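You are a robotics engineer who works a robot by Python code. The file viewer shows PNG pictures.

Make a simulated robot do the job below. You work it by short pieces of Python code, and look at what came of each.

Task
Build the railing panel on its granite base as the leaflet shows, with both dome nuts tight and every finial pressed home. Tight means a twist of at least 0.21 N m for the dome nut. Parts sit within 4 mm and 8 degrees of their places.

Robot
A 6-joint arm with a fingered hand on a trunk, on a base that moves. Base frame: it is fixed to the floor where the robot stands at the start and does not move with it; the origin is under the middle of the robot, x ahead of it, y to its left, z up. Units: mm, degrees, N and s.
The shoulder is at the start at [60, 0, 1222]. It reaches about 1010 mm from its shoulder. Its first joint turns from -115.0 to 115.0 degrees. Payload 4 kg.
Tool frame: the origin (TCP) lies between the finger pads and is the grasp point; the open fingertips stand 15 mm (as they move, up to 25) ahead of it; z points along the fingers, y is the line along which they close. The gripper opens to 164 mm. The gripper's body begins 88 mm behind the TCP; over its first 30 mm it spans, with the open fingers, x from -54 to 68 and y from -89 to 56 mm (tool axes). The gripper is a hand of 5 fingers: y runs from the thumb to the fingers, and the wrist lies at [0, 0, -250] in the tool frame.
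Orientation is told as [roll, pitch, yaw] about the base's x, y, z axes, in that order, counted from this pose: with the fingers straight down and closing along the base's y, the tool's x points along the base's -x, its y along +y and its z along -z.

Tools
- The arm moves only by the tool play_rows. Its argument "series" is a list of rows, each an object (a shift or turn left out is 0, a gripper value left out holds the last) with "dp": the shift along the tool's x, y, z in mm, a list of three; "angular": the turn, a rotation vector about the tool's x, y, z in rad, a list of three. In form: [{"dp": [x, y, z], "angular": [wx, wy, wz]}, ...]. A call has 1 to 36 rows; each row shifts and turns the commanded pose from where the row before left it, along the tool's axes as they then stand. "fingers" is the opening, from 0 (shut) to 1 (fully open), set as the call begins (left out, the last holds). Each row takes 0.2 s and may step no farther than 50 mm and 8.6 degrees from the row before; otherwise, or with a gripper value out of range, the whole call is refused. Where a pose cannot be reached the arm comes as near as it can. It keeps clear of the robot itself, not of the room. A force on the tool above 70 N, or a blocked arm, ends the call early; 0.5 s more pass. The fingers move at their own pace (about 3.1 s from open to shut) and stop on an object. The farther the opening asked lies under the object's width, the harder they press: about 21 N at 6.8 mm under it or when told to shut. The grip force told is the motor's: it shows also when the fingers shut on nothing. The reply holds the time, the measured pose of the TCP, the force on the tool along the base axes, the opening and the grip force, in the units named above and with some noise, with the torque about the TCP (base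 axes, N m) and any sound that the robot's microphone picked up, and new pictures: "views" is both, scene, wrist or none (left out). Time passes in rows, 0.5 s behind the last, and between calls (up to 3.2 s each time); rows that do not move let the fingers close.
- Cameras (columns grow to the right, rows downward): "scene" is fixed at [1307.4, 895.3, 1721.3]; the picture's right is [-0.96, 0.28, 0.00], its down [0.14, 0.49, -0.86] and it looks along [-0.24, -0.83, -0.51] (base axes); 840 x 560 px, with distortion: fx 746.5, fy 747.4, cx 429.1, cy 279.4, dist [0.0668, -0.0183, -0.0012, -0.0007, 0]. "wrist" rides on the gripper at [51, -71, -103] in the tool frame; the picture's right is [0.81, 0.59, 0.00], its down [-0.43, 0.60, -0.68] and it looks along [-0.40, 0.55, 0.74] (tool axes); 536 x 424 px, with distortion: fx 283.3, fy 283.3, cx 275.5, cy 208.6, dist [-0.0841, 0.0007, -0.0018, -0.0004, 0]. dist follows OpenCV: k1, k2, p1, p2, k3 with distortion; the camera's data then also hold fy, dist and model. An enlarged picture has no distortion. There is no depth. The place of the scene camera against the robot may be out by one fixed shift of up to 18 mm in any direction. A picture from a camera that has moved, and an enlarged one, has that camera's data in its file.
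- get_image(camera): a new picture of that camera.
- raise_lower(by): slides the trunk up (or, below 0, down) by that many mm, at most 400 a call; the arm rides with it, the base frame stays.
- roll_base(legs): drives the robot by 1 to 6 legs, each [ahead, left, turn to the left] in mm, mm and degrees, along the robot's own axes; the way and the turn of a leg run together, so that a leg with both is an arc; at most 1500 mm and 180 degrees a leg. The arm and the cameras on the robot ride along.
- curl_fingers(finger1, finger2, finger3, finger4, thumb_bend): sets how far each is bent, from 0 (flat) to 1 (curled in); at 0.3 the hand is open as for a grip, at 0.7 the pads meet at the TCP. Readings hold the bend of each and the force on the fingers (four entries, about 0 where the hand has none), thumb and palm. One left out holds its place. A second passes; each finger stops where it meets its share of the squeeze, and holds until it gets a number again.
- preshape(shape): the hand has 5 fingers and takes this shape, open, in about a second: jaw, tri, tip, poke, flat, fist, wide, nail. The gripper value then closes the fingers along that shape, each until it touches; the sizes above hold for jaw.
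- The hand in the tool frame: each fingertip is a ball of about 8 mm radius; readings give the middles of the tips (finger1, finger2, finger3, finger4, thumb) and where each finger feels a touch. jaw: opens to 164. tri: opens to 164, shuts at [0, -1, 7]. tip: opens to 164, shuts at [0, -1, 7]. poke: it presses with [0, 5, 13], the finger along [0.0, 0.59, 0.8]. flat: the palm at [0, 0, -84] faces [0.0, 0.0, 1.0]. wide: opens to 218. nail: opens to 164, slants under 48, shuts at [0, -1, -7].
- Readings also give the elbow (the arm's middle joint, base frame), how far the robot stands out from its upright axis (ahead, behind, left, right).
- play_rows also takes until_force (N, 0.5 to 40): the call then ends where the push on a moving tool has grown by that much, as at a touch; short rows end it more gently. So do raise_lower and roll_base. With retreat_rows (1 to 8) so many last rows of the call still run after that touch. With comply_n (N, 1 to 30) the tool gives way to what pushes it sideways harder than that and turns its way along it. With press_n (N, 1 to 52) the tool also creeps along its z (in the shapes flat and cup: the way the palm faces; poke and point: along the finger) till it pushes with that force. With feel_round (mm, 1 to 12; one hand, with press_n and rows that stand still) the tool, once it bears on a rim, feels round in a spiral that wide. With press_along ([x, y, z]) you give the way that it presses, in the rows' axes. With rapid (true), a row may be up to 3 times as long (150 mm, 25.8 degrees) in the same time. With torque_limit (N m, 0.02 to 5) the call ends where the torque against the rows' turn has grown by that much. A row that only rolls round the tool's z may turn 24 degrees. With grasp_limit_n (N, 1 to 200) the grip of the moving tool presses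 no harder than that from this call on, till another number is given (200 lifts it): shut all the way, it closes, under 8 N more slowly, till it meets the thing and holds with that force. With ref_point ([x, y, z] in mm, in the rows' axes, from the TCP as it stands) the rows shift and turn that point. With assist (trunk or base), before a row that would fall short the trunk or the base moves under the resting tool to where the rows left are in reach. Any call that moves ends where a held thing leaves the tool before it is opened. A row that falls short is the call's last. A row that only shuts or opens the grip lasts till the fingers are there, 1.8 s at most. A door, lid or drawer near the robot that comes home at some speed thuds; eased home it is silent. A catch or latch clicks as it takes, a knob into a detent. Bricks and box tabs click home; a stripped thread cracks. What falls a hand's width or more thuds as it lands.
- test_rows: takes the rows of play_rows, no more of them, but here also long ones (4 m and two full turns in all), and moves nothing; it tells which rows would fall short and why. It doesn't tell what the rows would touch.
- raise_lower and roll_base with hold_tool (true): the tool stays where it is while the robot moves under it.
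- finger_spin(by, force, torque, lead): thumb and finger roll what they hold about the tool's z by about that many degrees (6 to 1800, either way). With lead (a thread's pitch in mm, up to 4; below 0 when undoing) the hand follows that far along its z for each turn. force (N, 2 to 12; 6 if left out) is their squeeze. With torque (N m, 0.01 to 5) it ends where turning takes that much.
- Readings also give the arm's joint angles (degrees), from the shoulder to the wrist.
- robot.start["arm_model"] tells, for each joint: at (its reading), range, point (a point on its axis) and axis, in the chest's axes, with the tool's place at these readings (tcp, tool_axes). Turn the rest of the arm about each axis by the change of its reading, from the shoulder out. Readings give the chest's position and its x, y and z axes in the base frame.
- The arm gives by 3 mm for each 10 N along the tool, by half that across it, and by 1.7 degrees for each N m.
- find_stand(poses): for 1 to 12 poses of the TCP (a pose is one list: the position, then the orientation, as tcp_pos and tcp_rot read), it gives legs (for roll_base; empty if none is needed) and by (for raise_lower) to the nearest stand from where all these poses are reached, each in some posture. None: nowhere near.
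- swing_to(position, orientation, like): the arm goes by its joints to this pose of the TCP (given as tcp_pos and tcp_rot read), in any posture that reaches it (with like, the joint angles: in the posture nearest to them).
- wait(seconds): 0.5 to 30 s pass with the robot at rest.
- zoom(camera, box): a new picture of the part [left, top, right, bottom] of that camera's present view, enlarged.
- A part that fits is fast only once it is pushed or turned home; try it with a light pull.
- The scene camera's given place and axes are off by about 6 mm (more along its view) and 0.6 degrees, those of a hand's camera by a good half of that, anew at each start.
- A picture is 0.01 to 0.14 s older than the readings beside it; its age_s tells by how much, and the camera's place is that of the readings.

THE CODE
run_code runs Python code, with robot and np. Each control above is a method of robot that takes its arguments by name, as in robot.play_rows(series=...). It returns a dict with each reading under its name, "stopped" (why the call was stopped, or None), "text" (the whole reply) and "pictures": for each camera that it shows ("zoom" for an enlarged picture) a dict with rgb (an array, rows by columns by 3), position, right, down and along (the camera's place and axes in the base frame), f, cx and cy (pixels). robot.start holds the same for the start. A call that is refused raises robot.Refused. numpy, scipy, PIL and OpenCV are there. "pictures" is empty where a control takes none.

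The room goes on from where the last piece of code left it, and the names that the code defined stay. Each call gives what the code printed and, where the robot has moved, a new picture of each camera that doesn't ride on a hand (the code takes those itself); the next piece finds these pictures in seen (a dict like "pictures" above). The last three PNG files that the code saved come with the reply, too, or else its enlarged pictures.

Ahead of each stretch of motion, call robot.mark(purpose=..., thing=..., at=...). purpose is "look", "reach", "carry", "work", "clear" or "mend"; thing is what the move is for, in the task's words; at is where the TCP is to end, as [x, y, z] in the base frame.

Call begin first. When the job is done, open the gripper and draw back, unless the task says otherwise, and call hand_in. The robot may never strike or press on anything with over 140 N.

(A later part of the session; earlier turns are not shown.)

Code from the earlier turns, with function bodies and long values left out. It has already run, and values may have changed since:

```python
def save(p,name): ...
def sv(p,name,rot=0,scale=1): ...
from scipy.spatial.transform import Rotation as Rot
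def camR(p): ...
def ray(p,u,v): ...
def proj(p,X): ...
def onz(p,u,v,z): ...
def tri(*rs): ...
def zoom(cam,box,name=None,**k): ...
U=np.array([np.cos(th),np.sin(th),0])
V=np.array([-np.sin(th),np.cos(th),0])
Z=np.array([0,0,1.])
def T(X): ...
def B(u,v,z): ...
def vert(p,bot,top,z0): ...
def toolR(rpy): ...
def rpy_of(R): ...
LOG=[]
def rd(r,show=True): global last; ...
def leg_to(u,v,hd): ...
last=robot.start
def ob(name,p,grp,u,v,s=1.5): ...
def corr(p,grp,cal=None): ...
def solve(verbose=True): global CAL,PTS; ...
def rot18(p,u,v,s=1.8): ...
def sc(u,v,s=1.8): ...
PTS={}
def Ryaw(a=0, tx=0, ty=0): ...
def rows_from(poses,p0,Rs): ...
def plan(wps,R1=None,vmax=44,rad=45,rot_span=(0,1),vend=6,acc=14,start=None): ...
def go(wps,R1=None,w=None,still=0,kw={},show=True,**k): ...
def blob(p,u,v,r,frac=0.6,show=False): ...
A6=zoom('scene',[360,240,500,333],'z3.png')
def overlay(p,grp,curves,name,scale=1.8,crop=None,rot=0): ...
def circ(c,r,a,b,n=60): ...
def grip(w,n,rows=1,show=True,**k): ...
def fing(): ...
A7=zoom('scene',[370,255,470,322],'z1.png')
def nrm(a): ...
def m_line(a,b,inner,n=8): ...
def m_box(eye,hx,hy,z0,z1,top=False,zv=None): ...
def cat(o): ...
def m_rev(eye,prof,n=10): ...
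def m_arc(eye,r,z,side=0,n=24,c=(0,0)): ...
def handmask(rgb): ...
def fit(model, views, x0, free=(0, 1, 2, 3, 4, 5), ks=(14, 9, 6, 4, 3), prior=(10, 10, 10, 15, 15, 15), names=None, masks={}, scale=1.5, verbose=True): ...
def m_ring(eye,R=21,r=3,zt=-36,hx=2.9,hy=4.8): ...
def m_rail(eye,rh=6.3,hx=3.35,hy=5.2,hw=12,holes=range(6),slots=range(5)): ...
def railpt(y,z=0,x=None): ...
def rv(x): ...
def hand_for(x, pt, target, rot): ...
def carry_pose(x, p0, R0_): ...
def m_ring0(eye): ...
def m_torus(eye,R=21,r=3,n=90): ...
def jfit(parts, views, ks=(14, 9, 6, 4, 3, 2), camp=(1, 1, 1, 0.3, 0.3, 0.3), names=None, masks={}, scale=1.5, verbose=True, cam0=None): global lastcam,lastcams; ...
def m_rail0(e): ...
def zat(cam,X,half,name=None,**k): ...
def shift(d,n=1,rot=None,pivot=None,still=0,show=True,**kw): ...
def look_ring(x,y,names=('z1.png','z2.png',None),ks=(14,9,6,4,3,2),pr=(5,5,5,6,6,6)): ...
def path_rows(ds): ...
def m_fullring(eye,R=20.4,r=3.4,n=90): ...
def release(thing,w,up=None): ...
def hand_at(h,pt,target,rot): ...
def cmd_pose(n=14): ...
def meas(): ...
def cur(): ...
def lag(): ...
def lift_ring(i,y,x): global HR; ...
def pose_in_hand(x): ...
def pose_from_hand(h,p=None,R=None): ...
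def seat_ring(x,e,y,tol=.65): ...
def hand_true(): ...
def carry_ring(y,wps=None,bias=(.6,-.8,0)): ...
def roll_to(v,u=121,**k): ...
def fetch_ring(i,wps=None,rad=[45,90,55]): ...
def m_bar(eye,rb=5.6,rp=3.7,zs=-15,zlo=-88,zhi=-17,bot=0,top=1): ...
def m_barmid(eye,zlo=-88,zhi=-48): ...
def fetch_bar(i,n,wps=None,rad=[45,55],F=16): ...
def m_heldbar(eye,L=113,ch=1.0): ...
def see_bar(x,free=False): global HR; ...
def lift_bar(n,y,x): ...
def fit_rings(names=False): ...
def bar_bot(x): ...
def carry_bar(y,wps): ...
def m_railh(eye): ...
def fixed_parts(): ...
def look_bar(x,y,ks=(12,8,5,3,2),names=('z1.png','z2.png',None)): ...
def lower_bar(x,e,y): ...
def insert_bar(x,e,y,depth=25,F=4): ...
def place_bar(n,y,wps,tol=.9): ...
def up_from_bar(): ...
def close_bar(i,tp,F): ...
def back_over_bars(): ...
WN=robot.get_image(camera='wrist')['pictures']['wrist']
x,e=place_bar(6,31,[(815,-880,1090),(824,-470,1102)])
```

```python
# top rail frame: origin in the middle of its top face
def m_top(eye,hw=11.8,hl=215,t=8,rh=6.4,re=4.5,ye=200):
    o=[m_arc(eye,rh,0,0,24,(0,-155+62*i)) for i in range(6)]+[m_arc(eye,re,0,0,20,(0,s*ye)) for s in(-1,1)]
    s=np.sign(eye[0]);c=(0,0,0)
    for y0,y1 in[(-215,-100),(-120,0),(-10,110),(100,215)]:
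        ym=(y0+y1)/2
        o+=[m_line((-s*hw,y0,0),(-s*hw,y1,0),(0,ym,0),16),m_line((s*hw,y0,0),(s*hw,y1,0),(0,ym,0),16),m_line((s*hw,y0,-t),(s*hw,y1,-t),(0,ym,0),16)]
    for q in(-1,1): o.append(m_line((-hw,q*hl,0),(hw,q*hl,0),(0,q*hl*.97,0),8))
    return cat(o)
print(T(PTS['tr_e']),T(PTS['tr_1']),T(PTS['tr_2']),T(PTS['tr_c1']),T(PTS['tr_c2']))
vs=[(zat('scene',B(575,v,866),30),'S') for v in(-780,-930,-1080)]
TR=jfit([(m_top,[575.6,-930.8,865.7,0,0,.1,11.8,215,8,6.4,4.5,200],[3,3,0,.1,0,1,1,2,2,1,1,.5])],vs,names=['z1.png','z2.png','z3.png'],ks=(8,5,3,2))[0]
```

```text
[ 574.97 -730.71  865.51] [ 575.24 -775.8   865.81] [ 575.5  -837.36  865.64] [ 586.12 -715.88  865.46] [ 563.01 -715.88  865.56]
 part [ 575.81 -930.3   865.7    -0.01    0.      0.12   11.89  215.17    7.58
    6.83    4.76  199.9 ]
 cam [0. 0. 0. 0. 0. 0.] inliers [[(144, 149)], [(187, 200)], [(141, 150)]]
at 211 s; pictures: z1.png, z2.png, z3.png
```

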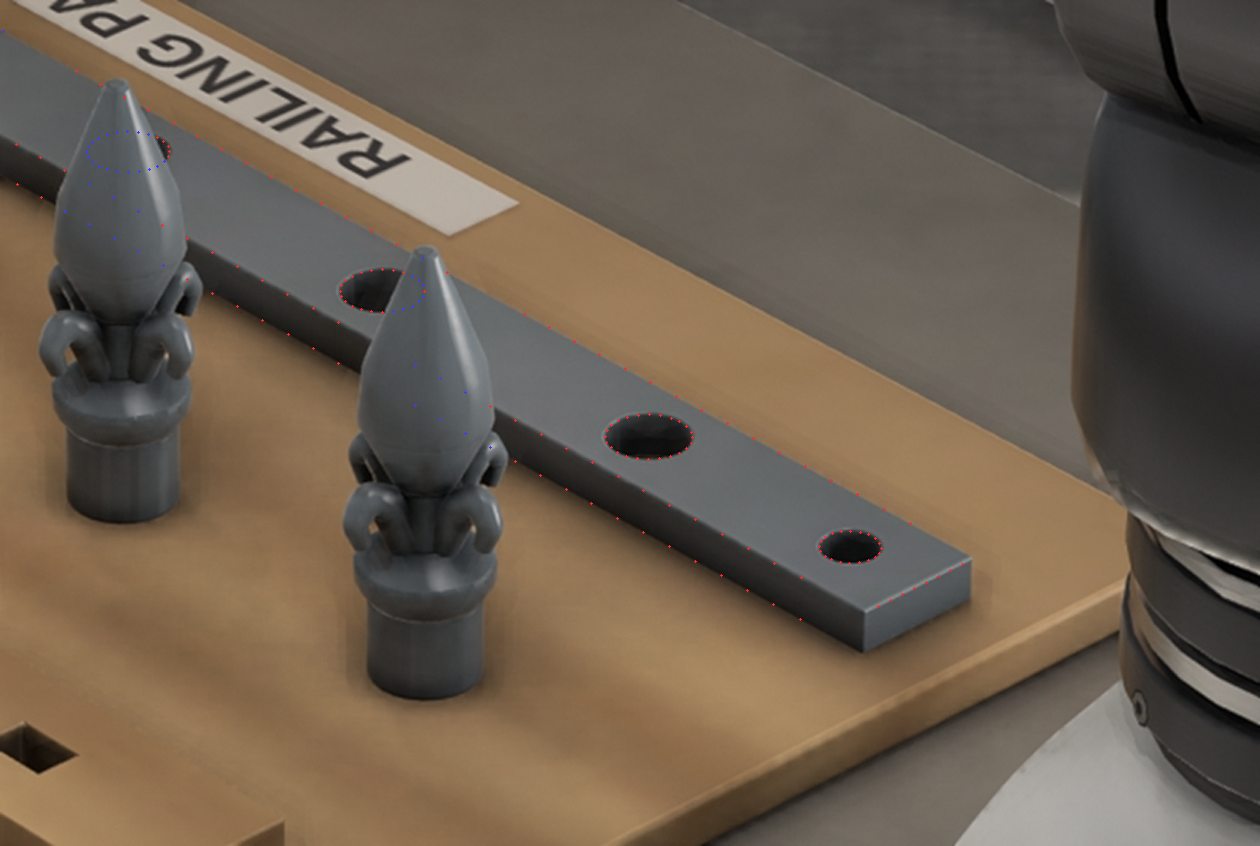

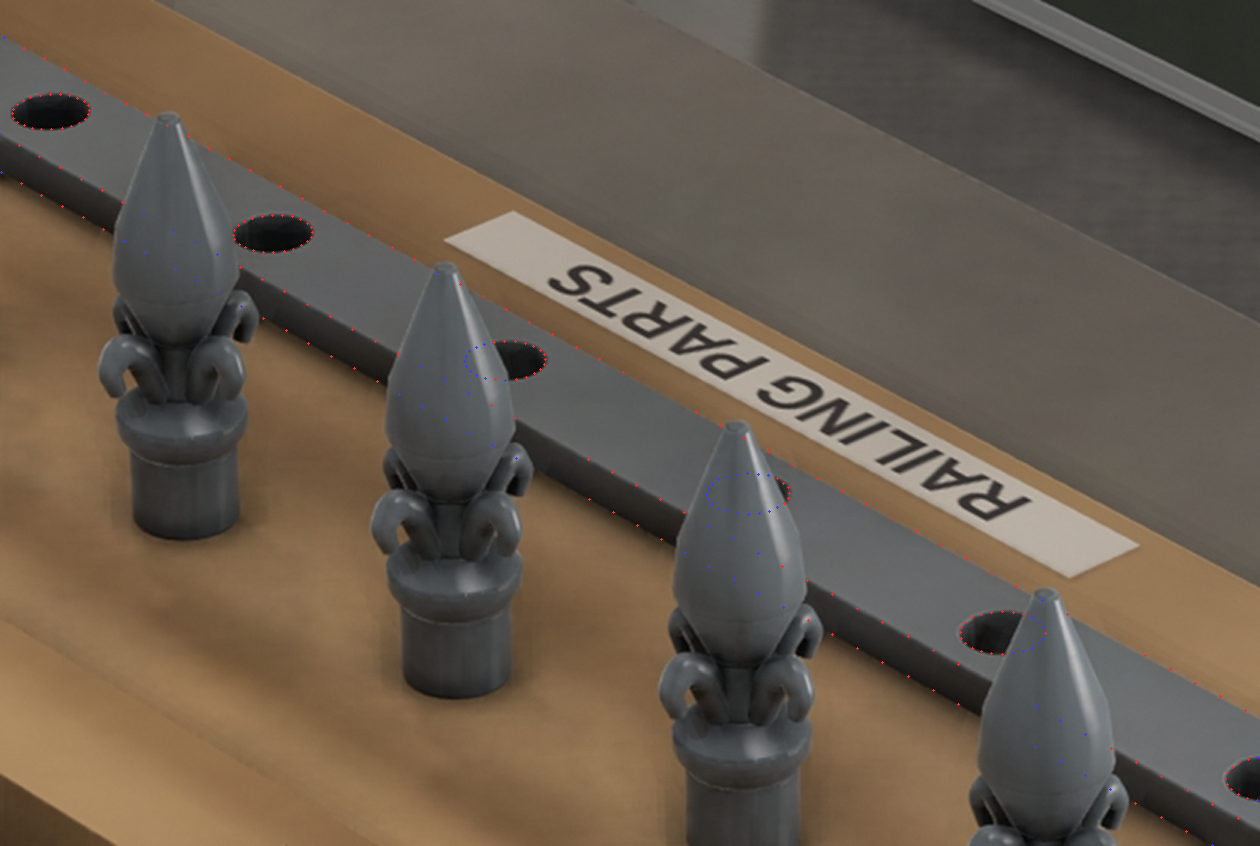

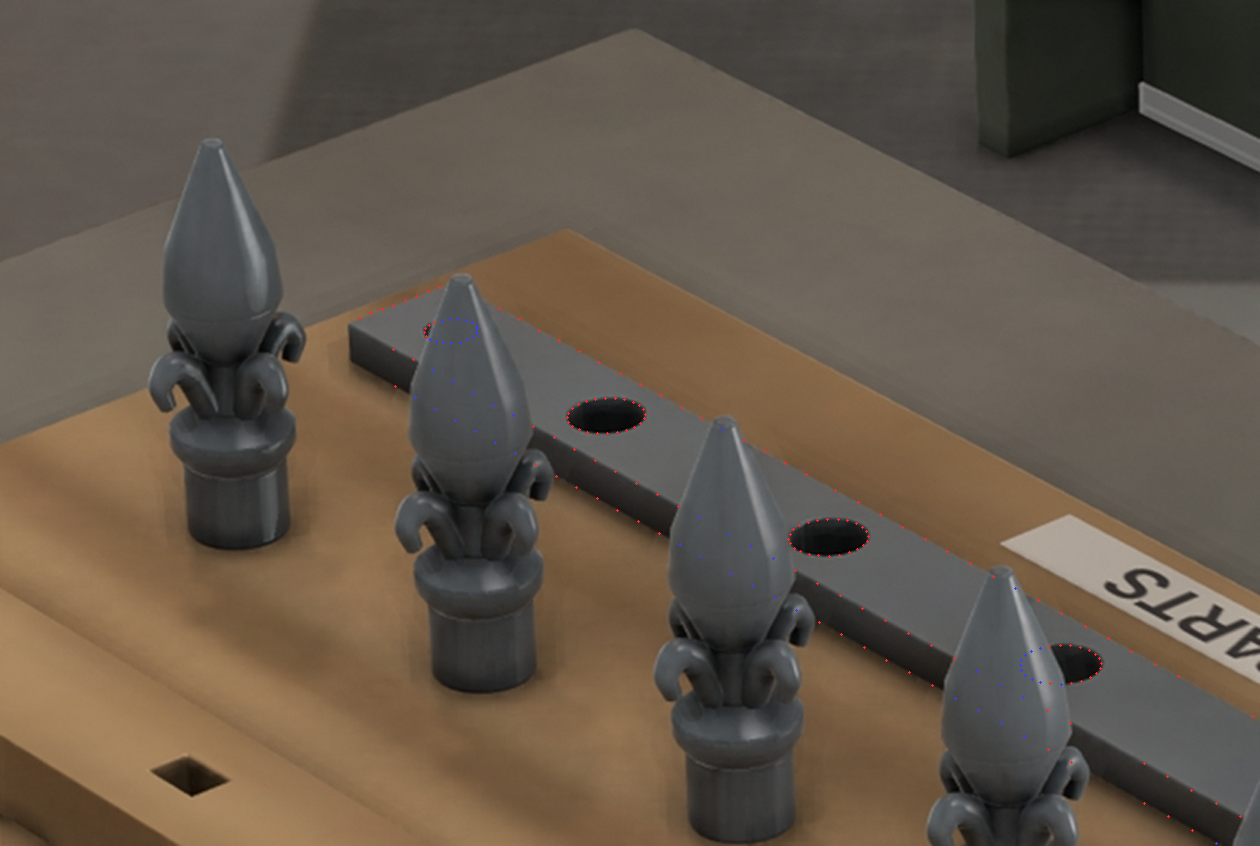

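```python
release('sixth bar',27)
p=T(cur()[0]);robot.mark(purpose='reach',thing='top rail',at=B(573.5,-930.3,865).tolist())
r=go([(p[0],p[1],1050)],vend=14)
r=rd(robot.preshape(shape='nail'))
r=go([(815,-750,1050),(573.5,-930.3,1010),(573.5,-930.3,950)],Ryaw(.1),w=36,rad=[90,45],rot_span=(0,.5),vend=6);lag()
print(r['text'])
print(cmd_pose(20)[2])
G1=zat('scene',B(573,-930,975),45,'z1.png',scale=1.4)
G2=robot.get_image(camera='wrist')['pictures']['wrist'];sv(G2,'z2.png',0,1.8)
```

```text
T [ 859.2 -374.   980.2] rot [-0.3, -1.7, -65.0] F [ 0.6 -0.8 -0.4] M [0.02 0.   0.02] w 27.0 gf 0.0 stop None t 212.6
T [ 859.6 -375.2 1050.3] rot [-0.3, -1.7, -65.0] F [-0.6 -0.3 -0.7] M [-0.01  0.    0.  ] w 27.0 gf 0.0 stop None t 213.9
T [ 859.4 -375.1 1049.9] rot [-0.3, -1.7, -65.0] F [ 0.3 -0.1 -1.1] M [ 0.01  0.03 -0.01] w 156.9 gf 0.1 stop None t 214.8
T [ 573.4 -929.5  949.7] rot [0.0, -0.1, -64.8] F [-0.5 -0.1  0.2] M [ 0.03 -0.    0.04] w 35.5 gf 0.0 stop None t 220.0
  measured - commanded [0.2 0.8 0.2]
time_s: 220.0
tcp_pos: [915.6, -595.3, 949.7]
tcp_rot: [0.0, -0.1, -64.8]
wrist_force: [-0.4, -0.3, 0.2]
moment: [0.03, 0.01, 0.04]
width: 35.5
finger_force: 0.0
shape: nail
bend: [0.0, 0.67, 0.66, 0.0, 0.55]
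finger forces: [0.1, 0.1, 0.0, 0.0, 0.1, 0.1]
fingertips: [[113.2, -37.3, -10.9], [16.4, 20.7, -7.1], [-14.6, 21.0, -7.4], [-110.0, -36.4, -8.9], [0.4, -25.6, -6.3]]
joint angles: [48.5, 50.1, 0.0, 90.3, 0.0, 39.5, -48.1]
elbow: [648.1, -482.3, 1486.5]
joints allow a turn about the tool's z of: [220.0, -120.0]
trunk travel left (down, up): [-820.0, 170.0]
robot x, y, heading: [324.9, -392.5, 25.8]
stands out: [517.0, 338.0, 308.0, 562.0]
chest position: [325.0, -393.4, 1291.8]
chest axes: [[0.9023, 0.4312, -0.0013], [-0.4312, 0.9023, 0.0009], [0.0015, -0.0003, 1.0]]
[[ 112.96  -35.92  -11.05]
 [  16.02   20.95   -7.01]
 [ -15.07   20.93   -7.06]
 [-111.1   -36.21   -9.08]
 [  -0.05  -25.92   -7.11]]
at 220 s; pictures: scene, z1.png, z2.png
```

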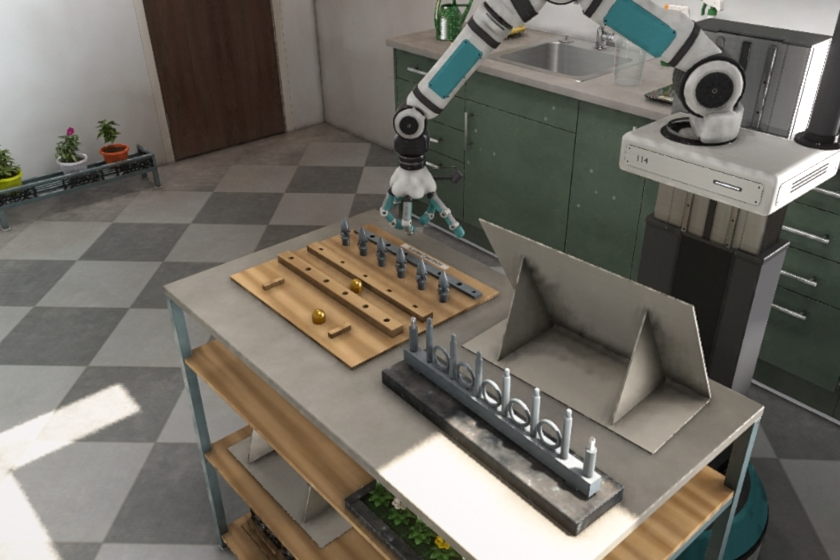

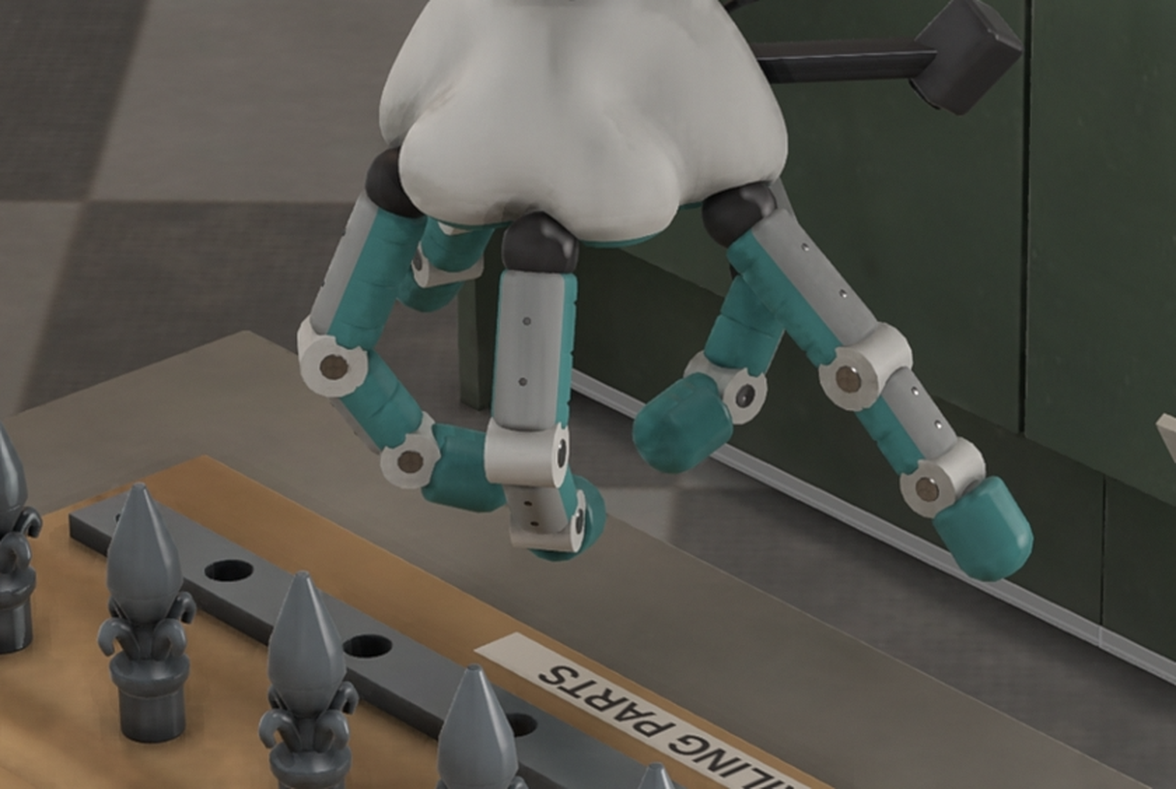

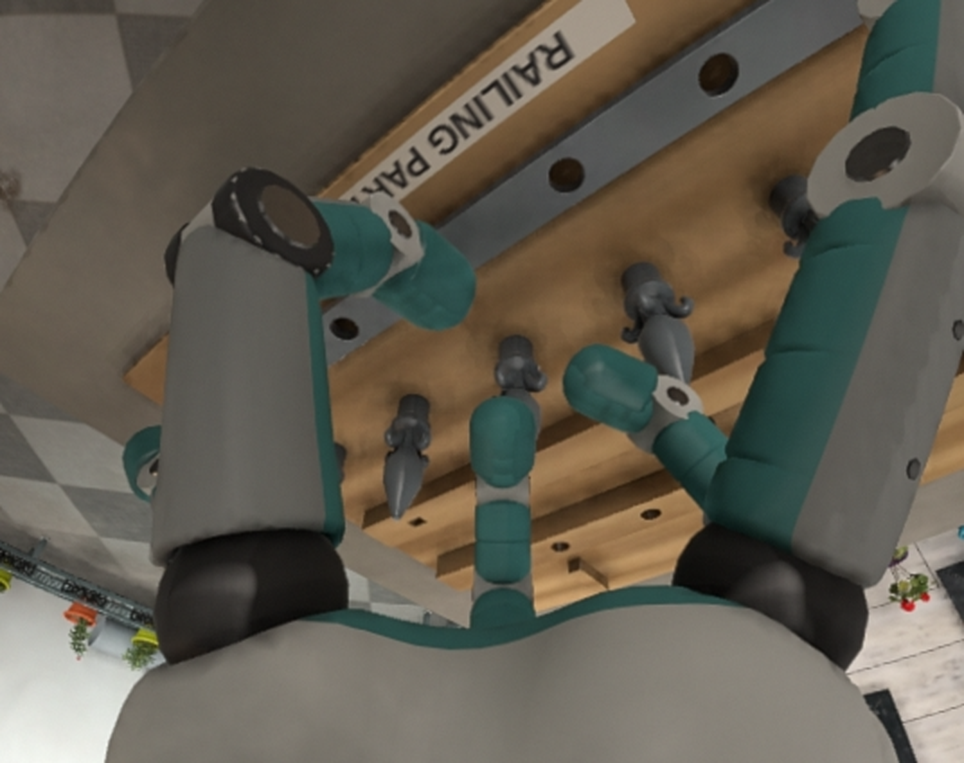

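```python
def finger_pt(p,uv,tcp,az,off):
    d=np.cos(np.radians(az))*U+np.sin(np.radians(az))*V;n=np.cross(Z,d)
    o,r_=ray(corr(p,'S'),*uv);t=(off-(o-tcp)@n)/(r_@n);X=o+t*r_-tcp;return np.array([X@d,-X[2]]).round(1)
tc=np.array(last['tcp_pos'])
print('nail 36',[finger_pt(G1,sc(*q,1.4),tc,-36,o_) for q,o_ in [((393,180),0),((334,367),8.5),((410,461),8),((297,350),0),((470,470),0),((480,511),0),((408,489),8)]])
tc3=np.array(LOG[4]['tcp_pos']);print('tip 30',[finger_pt(A6,q,tc3,-36,o_) for q,o_ in [((160,109),8.5),((206,187),8),((131,95),0),((245,212),0)]])
tc4=np.array(LOG[6]['tcp_pos']);print('tip 6',[finger_pt(A7,q,tc4,-36,o_) for q,o_ in [((197,152),8.5),((267,254),8)]])
# finial outline
f2=T(PTS['fin2']);print(f2)
FZ=zat('scene',B(f2[0],f2[1]+70,895),16,'z1.png',scale=1.4)
```

```text
nail 36 [array([ 48.6, -88.5]), array([ 65.7, -41. ]), array([ 47.1, -13. ]), array([ 74.8, -42.3]), array([31.2, -5.6]), array([28.9,  6.5]), array([47.9, -4.9])]
tip 30 [array([ 53.8, -37.4]), array([39.6, -6.6]), array([ 62.9, -38.6]), array([26.4,  8.5])]
tip 6 [array([ 42.4, -35.8]), array([26.4, -6. ])]
[ 639.09 -827.46  931.19]
at 220 s; pictures: z1.png
```

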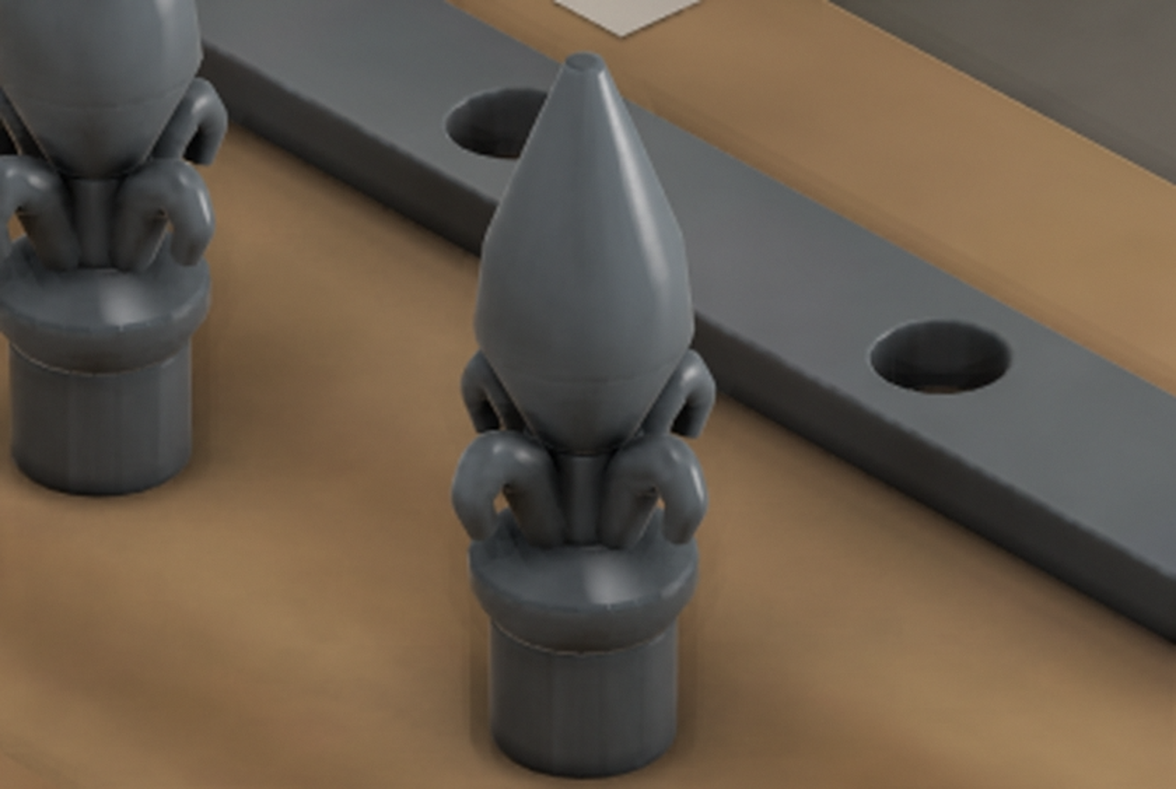

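```python
p0,R0_=cur()
rows=[{'dp':[0,0,0],'angular':[0,0,float(np.radians(a))]} for a in(12,20,23,23.5,23.5,23,23,20,12)]
R1=R0_@Rot.from_rotvec([0,0,np.pi]).as_matrix()
r2,_=plan([(573,-930.3,908)],Ryaw(180.1),start=(p0,R1),vend=6)
print(robot.test_rows(series=rows+r2)['text'][:200])
r=rd(robot.play_rows(series=rows+r2,fingers=44/164));lag();print(r['fingertips'],r['joint angles'])
TRS=list(TR[6:12])
def m_top0(e): return m_top(e,*TRS)
a=zat('scene',B(590,-930,900),45,'z1.png',scale=1.4);b=zat('wrist',B(576,-930,866),170)
o=jfit([(m_top0,[575.8,-930.3,865.5,0,0,.12],[])],[(b,'w')],camp=(1.5,1.5,1.5,.2,.2,.2),names=['z2.png'],ks=(10,6,4,3,2))
print('hand',hand_true())
```

```text
every row is in reach
fingertips at the last pose, as now bent (base frame): [[997.0, -683.0, 919.0], [904.0, -620.0, 915.0], [890.0, -592.0, 915.0], [900.0, -481.0, 917.0], [939.0, -585.0, 915.0]]
T [ 573.2 -929.6  909.1] rot [0.0, 0.1, 115.6] F [ 0.2  0.7 -0.7] M [0. 0. 0.] w 42.0 gf 0.0 stop None t 223.1
  measured - commanded [0.2 0.7 1. ]
[[113.2, -37.3, -10.9], [17.9, 24.1, -6.7], [-17.3, 23.8, -7.5], [-110.0, -36.4, -8.9], [-0.7, -30.3, -6.2]] [48.5, 55.1, 0.0, 88.5, 0.0, 36.3, 131.5]
 cam [-0.05  0.13 -0.9  -0.03  0.05 -0.07] inliers [[(136, 145)]]
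hand [ 573.74 -929.84  909.81]
at 223 s; pictures: scene, z1.png, z2.png
```

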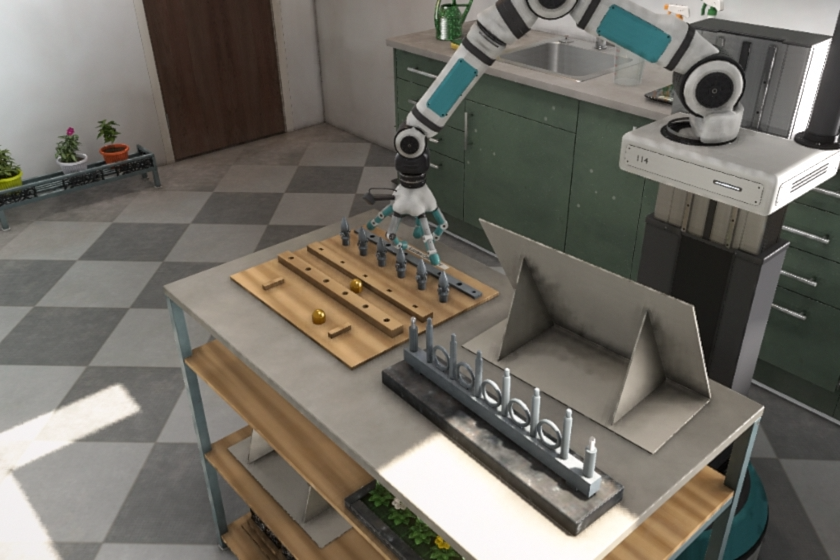

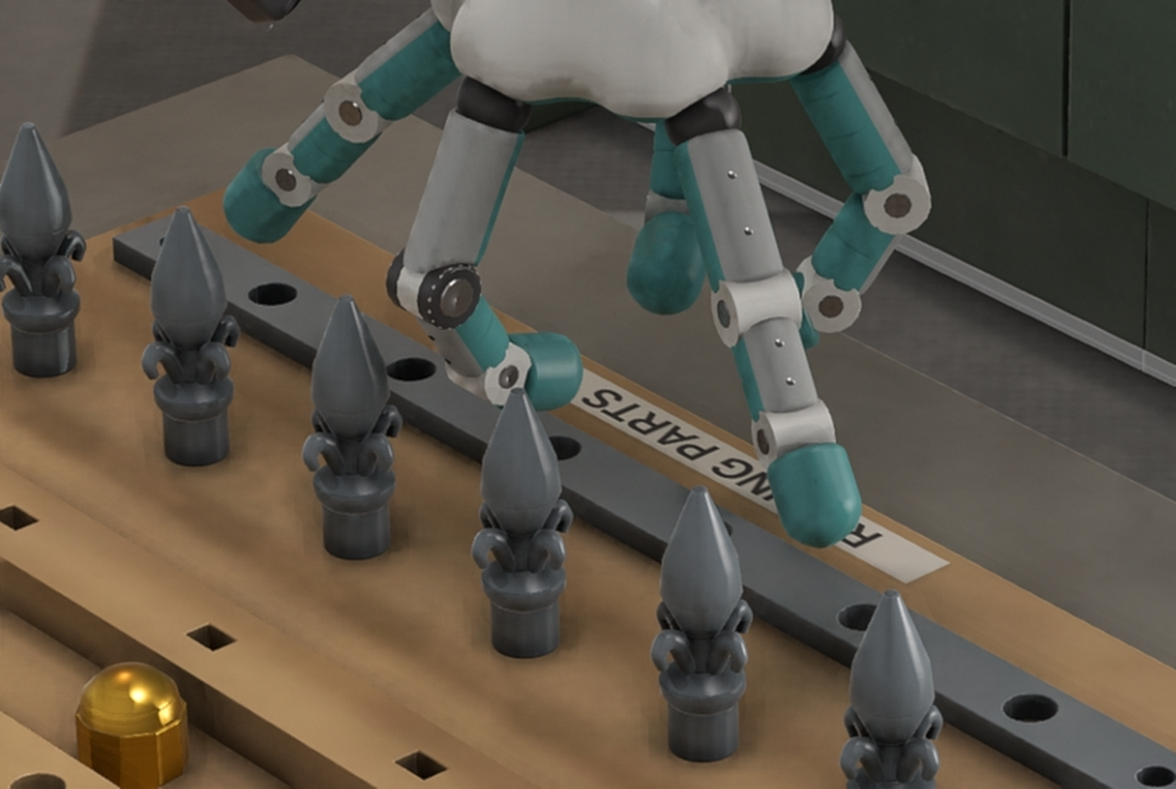

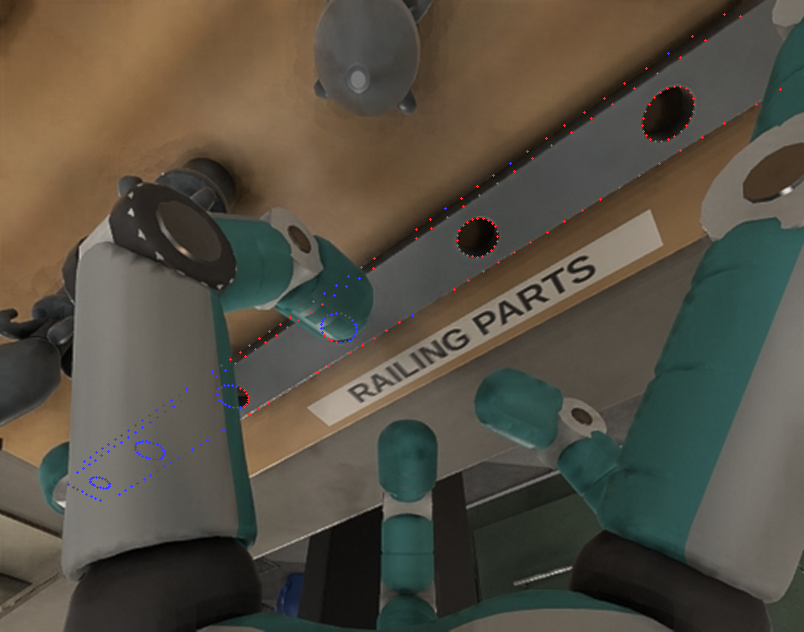

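```python
ds=[(-.3,-.4,-8),(-.3,-.4,-18),(-.3,-.4,-28),(-.3,-.4,-37),(1.2,-.4,-42),(3,-.4,-45.5)]
r=rd(robot.play_rows(series=path_rows(ds),until_force=2.5));fing()
if not r['stopped']:
    r=rd(robot.play_rows(series=[{'dp':[0,0,0]}]*5,press_n=3));print(r['text'])
a=zat('scene',B(590,-930,880),40,'z1.png',scale=1.4);b=zat('wrist',B(576,-930,866),150)
o=jfit([(m_top0,[575.8,-930.3,865.5,0,0,.12],[])],[(b,'w')],camp=(1.5,1.5,1.5,.2,.2,.2),names=['z2.png'],ks=(10,6,4,3,2))
print('hand',hand_true())
```

```text
T [ 575.9 -930.1  862.8] rot [0.0, 0.0, 115.6] F [ 0.1 -0.  -0.3] M [ 0.01  0.   -0.03] w 42.0 gf 0.0 stop None t 225.3
  tips [[17.9, 24.1, -6.7], [-17.3, 23.8, -7.5], [-0.7, -30.3, -6.2]] ff [0.0, 0.1, 0.0, 0.0, 0.0, 0.0] []
T [ 576.1 -930.   859. ] rot [0.0, 0.1, 115.7] F [-0.  -0.3  2.6] M [0.03 0.02 0.02] w 43.0 gf 0.1 stop None t 226.6
time_s: 226.6
tcp_pos: [918.3, -594.6, 859.0]
tcp_rot: [0.0, 0.1, 115.7]
wrist_force: [0.1, -0.3, 2.6]
mean force: [-0.43, -0.18, 1.45]
moment: [0.02, 0.03, 0.02]
width: 43.0
finger_force: 0.1
shape: nail
bend: [0.0, 0.64, 0.64, 0.0, 0.53]
finger forces: [0.1, 1.5, 1.0, 0.1, 1.1, 0.1]
fingertips: [[113.2, -37.3, -10.9], [17.2, 24.1, -7.1], [-17.8, 23.9, -7.2], [-110.0, -36.4, -8.9], [-0.7, -30.9, -7.6]]
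touch: [-, [15.5, 20.4, 0.0], [-17.4, 20.1, -0.8], -, [0.2, -27.5, 0.8]]
joint angles: [48.3, 61.6, 0.0, 84.7, -0.1, 33.5, 131.8]
elbow: [681.1, -496.3, 1423.7]
joints allow a turn about the tool's z of: [40.0, -300.0]
trunk travel left (down, up): [-820.0, 170.0]
robot x, y, heading: [324.9, -392.5, 25.8]
stands out: [547.0, 338.0, 308.0, 564.0]
chest position: [324.5, -393.4, 1291.9]
chest axes: [[0.9023, 0.4311, -0.001], [-0.4311, 0.9023, 0.0008], [0.0012, -0.0003, 1.0]]
 cam [-1.3  -0.6   0.54 -0.06  0.07 -0.03] inliers [[(122, 130)]]
hand [ 577.13 -928.93  858.1 ]
at 227 s; pictures: scene, z1.png, z2.png
```

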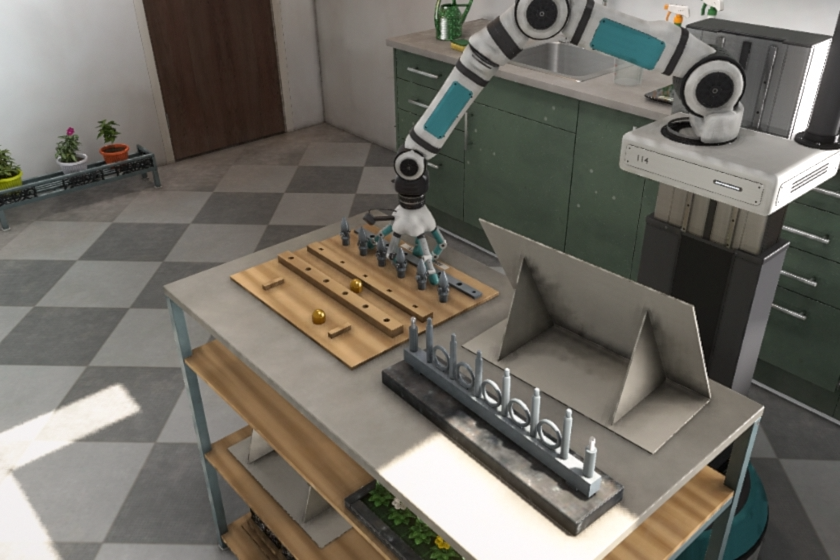

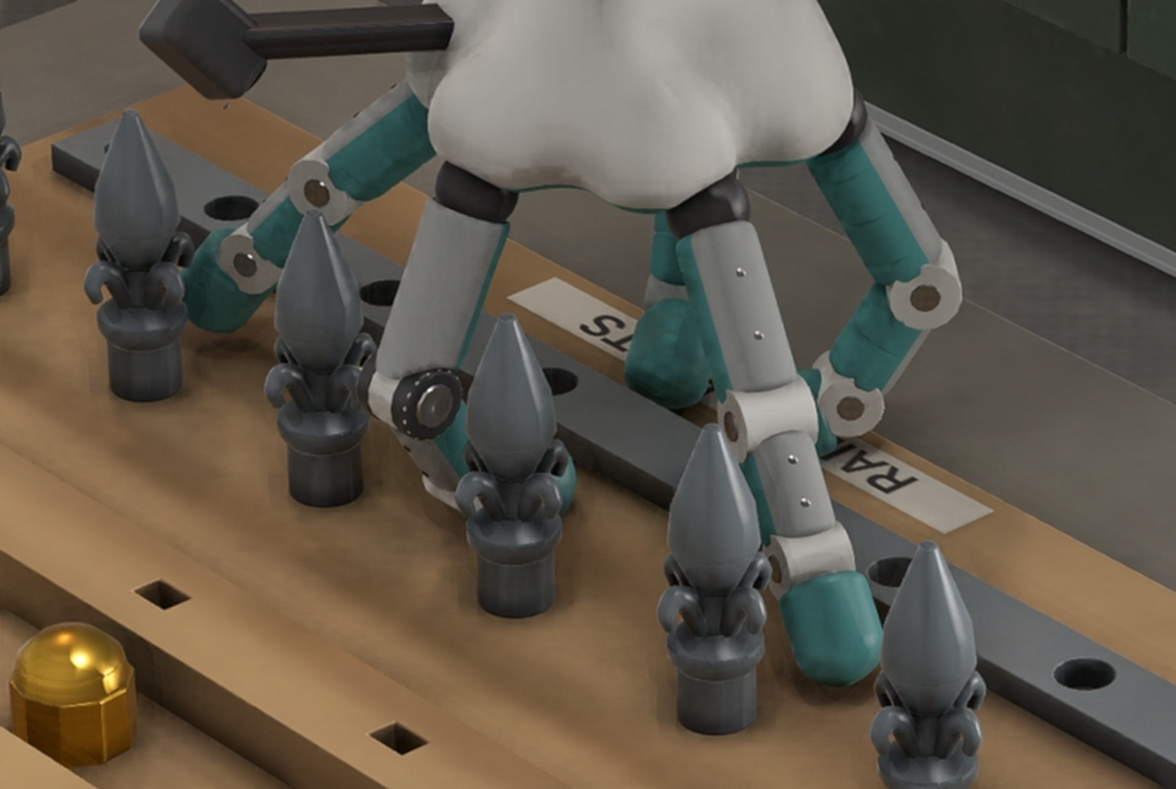

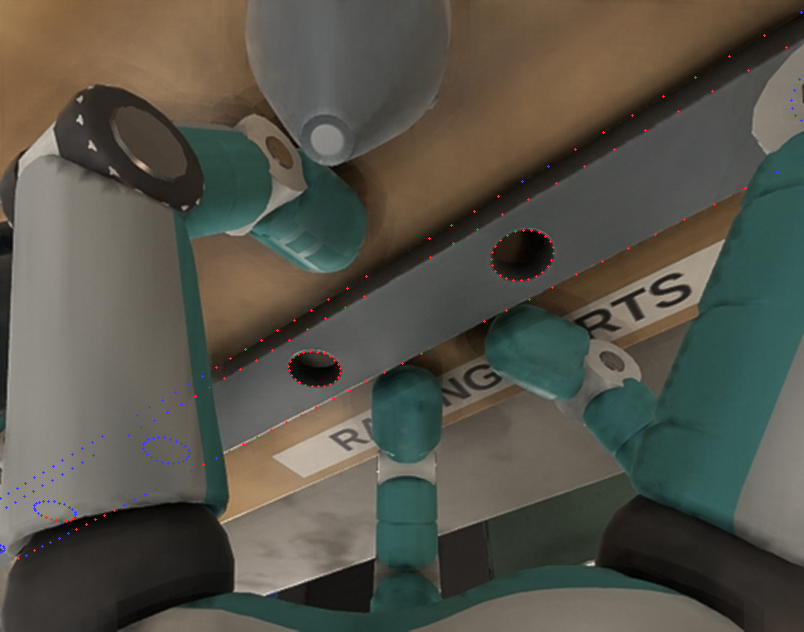

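```python
r=rd(robot.play_rows(series=[{'dp':[0,0,0]}]*3,fingers=0,grasp_limit_n=21,press_n=3));print(r['text'])
a=zat('scene',B(590,-930,880),60);b=zat('wrist',B(576,-930,866),150)
o=jfit([(m_top0,[575.8,-930.3,865.5,0,0,.12],[3,3,3,1,5,1])],[(a,'S'),(b,'w')],camp=(1.5,1.5,1.5,.2,.2,.2),names=['z1.png','z2.png'],ks=(12,8,6,4,3,2))
print('hand',hand_true())
```

```text
T [ 576.1 -929.7  858.9] rot [0.0, 0.1, 115.7] F [1.1 0.8 3.5] M [-0.01 -0.02  0.01] w 27.0 gf 12.0 stop None t 227.7
time_s: 227.7
tcp_pos: [918.2, -594.3, 858.9]
tcp_rot: [0.0, 0.1, 115.7]
wrist_force: [0.7, 1.2, 3.5]
mean force: [-0.77, -0.1, 3.07]
moment: [0.0, -0.02, 0.01]
width: 27.0
finger_force: 12.0
shape: nail
bend: [0.0, 0.68, 0.68, 0.0, 0.59]
finger forces: [0.0, 1.4, 1.3, 0.0, 4.0, 0.0]
fingertips: [[113.2, -37.3, -10.9], [13.1, 18.4, -7.9], [-13.3, 19.1, -7.3], [-112.2, -36.2, -11.0], [-0.4, -18.5, -7.9]]
touch: [-, [12.8, 14.5, -3.8], [-14.7, 14.8, -4.3], -, [0.0, -15.7, -3.3]]
joint angles: [48.3, 61.6, 0.0, 84.8, -0.1, 33.5, 131.8]
elbow: [681.1, -496.3, 1423.7]
joints allow a turn about the tool's z of: [40.0, -300.0]
trunk travel left (down, up): [-820.0, 170.0]
robot x, y, heading: [324.9, -392.5, 25.8]
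stands out: [547.0, 338.0, 308.0, 564.0]
chest position: [324.7, -393.3, 1291.8]
chest axes: [[0.9022, 0.4313, -0.0011], [-0.4313, 0.9022, 0.0008], [0.0014, -0.0002, 1.0]]
 part [ 575.67 -930.79  865.59   -0.04   -0.04    0.15]
 cam [-0.68 -0.08  0.5  -0.09 -0.03 -0.08] inliers [[(260, 286)], [(121, 137)]]
hand [ 576.41 -929.16  858.33]
at 228 s; pictures: scene, z1.png, z2.png
```

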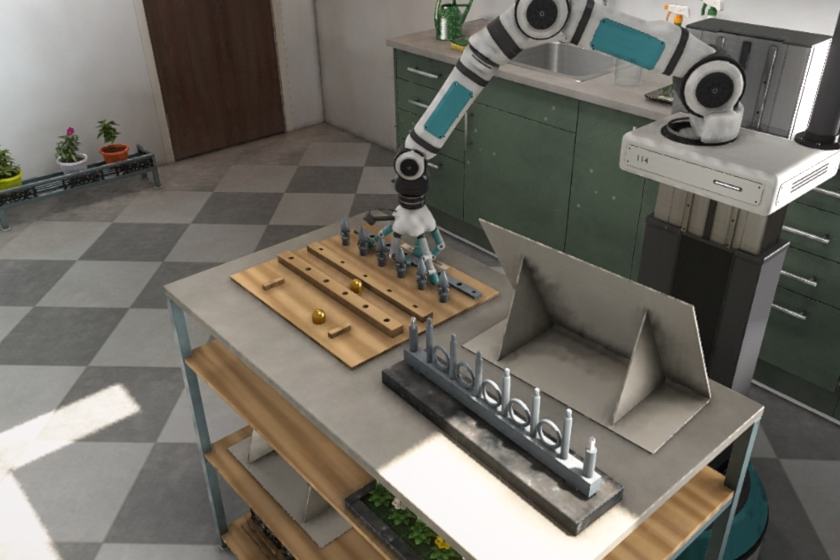

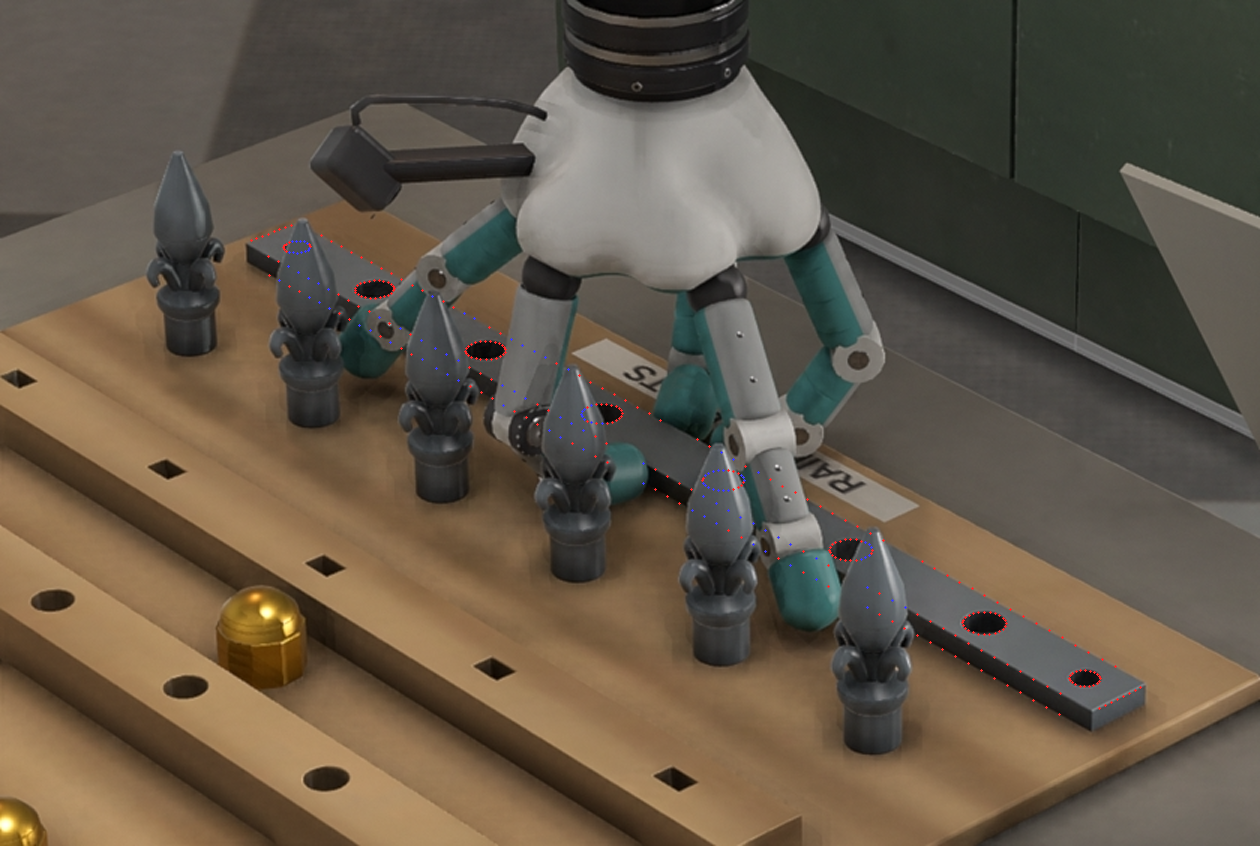

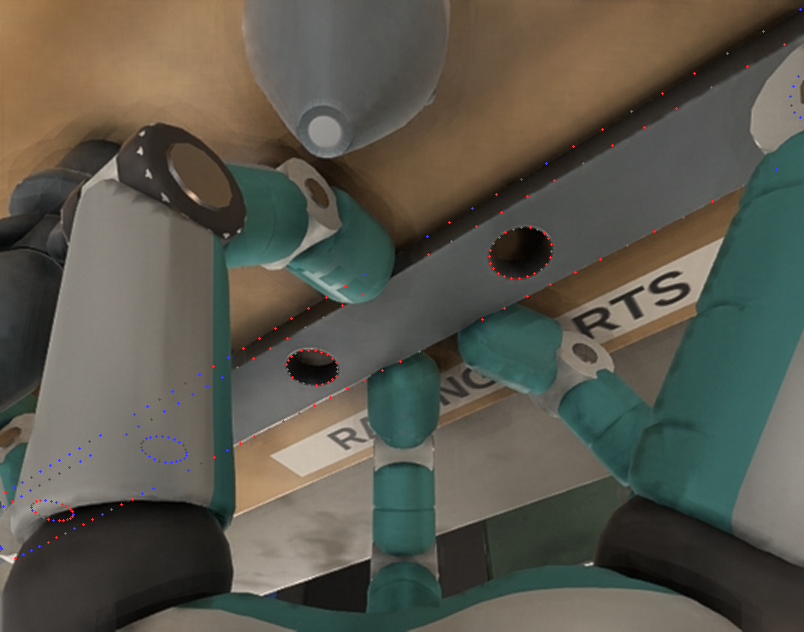

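```python
r=rd(robot.wait(seconds=0.8));print(r['text'])
b=zat('wrist',B(576,-930,866),80,'z2.png',scale=1.6);a=zat('scene',B(580,-930,870),20,'z1.png')
```

```text
T [ 577.2 -929.9  858.8] rot [-0.2, -0.3, 115.6] F [-0.2  0.8  4.7] M [ 0.26 -0.25  0.  ] w 23.8 gf 21.0 stop None t 228.5
time_s: 228.5
tcp_pos: [919.2, -594.0, 858.8]
tcp_rot: [-0.2, -0.3, 115.6]
wrist_force: [-0.5, 0.7, 4.7]
mean force: [-1.16, -0.17, 3.2]
moment: [0.34, -0.12, 0.0]
width: 23.8
finger_force: 21.0
shape: nail
bend: [0.1, 0.71, 0.71, 0.11, 0.59]
finger forces: [3.2, 8.1, 8.2, 5.5, 16.0, 0.0]
fingertips: [[108.0, -34.4, -6.6], [9.5, 16.7, -8.5], [-10.0, 16.7, -8.7], [-106.0, -34.1, -4.8], [0.2, -18.8, -7.0]]
touch: [[107.7, -33.9, -0.4], [9.7, 9.3, -2.0], [-9.4, 9.8, -2.3], [-106.3, -35.0, 1.1], [-0.4, -13.0, -4.7]]
joint angles: [48.5, 61.6, 0.0, 84.8, 0.8, 33.5, 130.8]
elbow: [680.9, -495.5, 1430.4]
trunk travel left (down, up): [-820.0, 170.0]
robot x, y, heading: [324.9, -392.5, 25.8]
stands out: [546.0, 338.0, 308.0, 559.0]
chest position: [324.5, -393.3, 1291.8]
chest axes: [[0.9022, 0.4312, -0.001], [-0.4312, 0.9022, 0.0007], [0.0012, -0.0002, 1.0]]
at 229 s; pictures: scene, z2.png, z1.png
```

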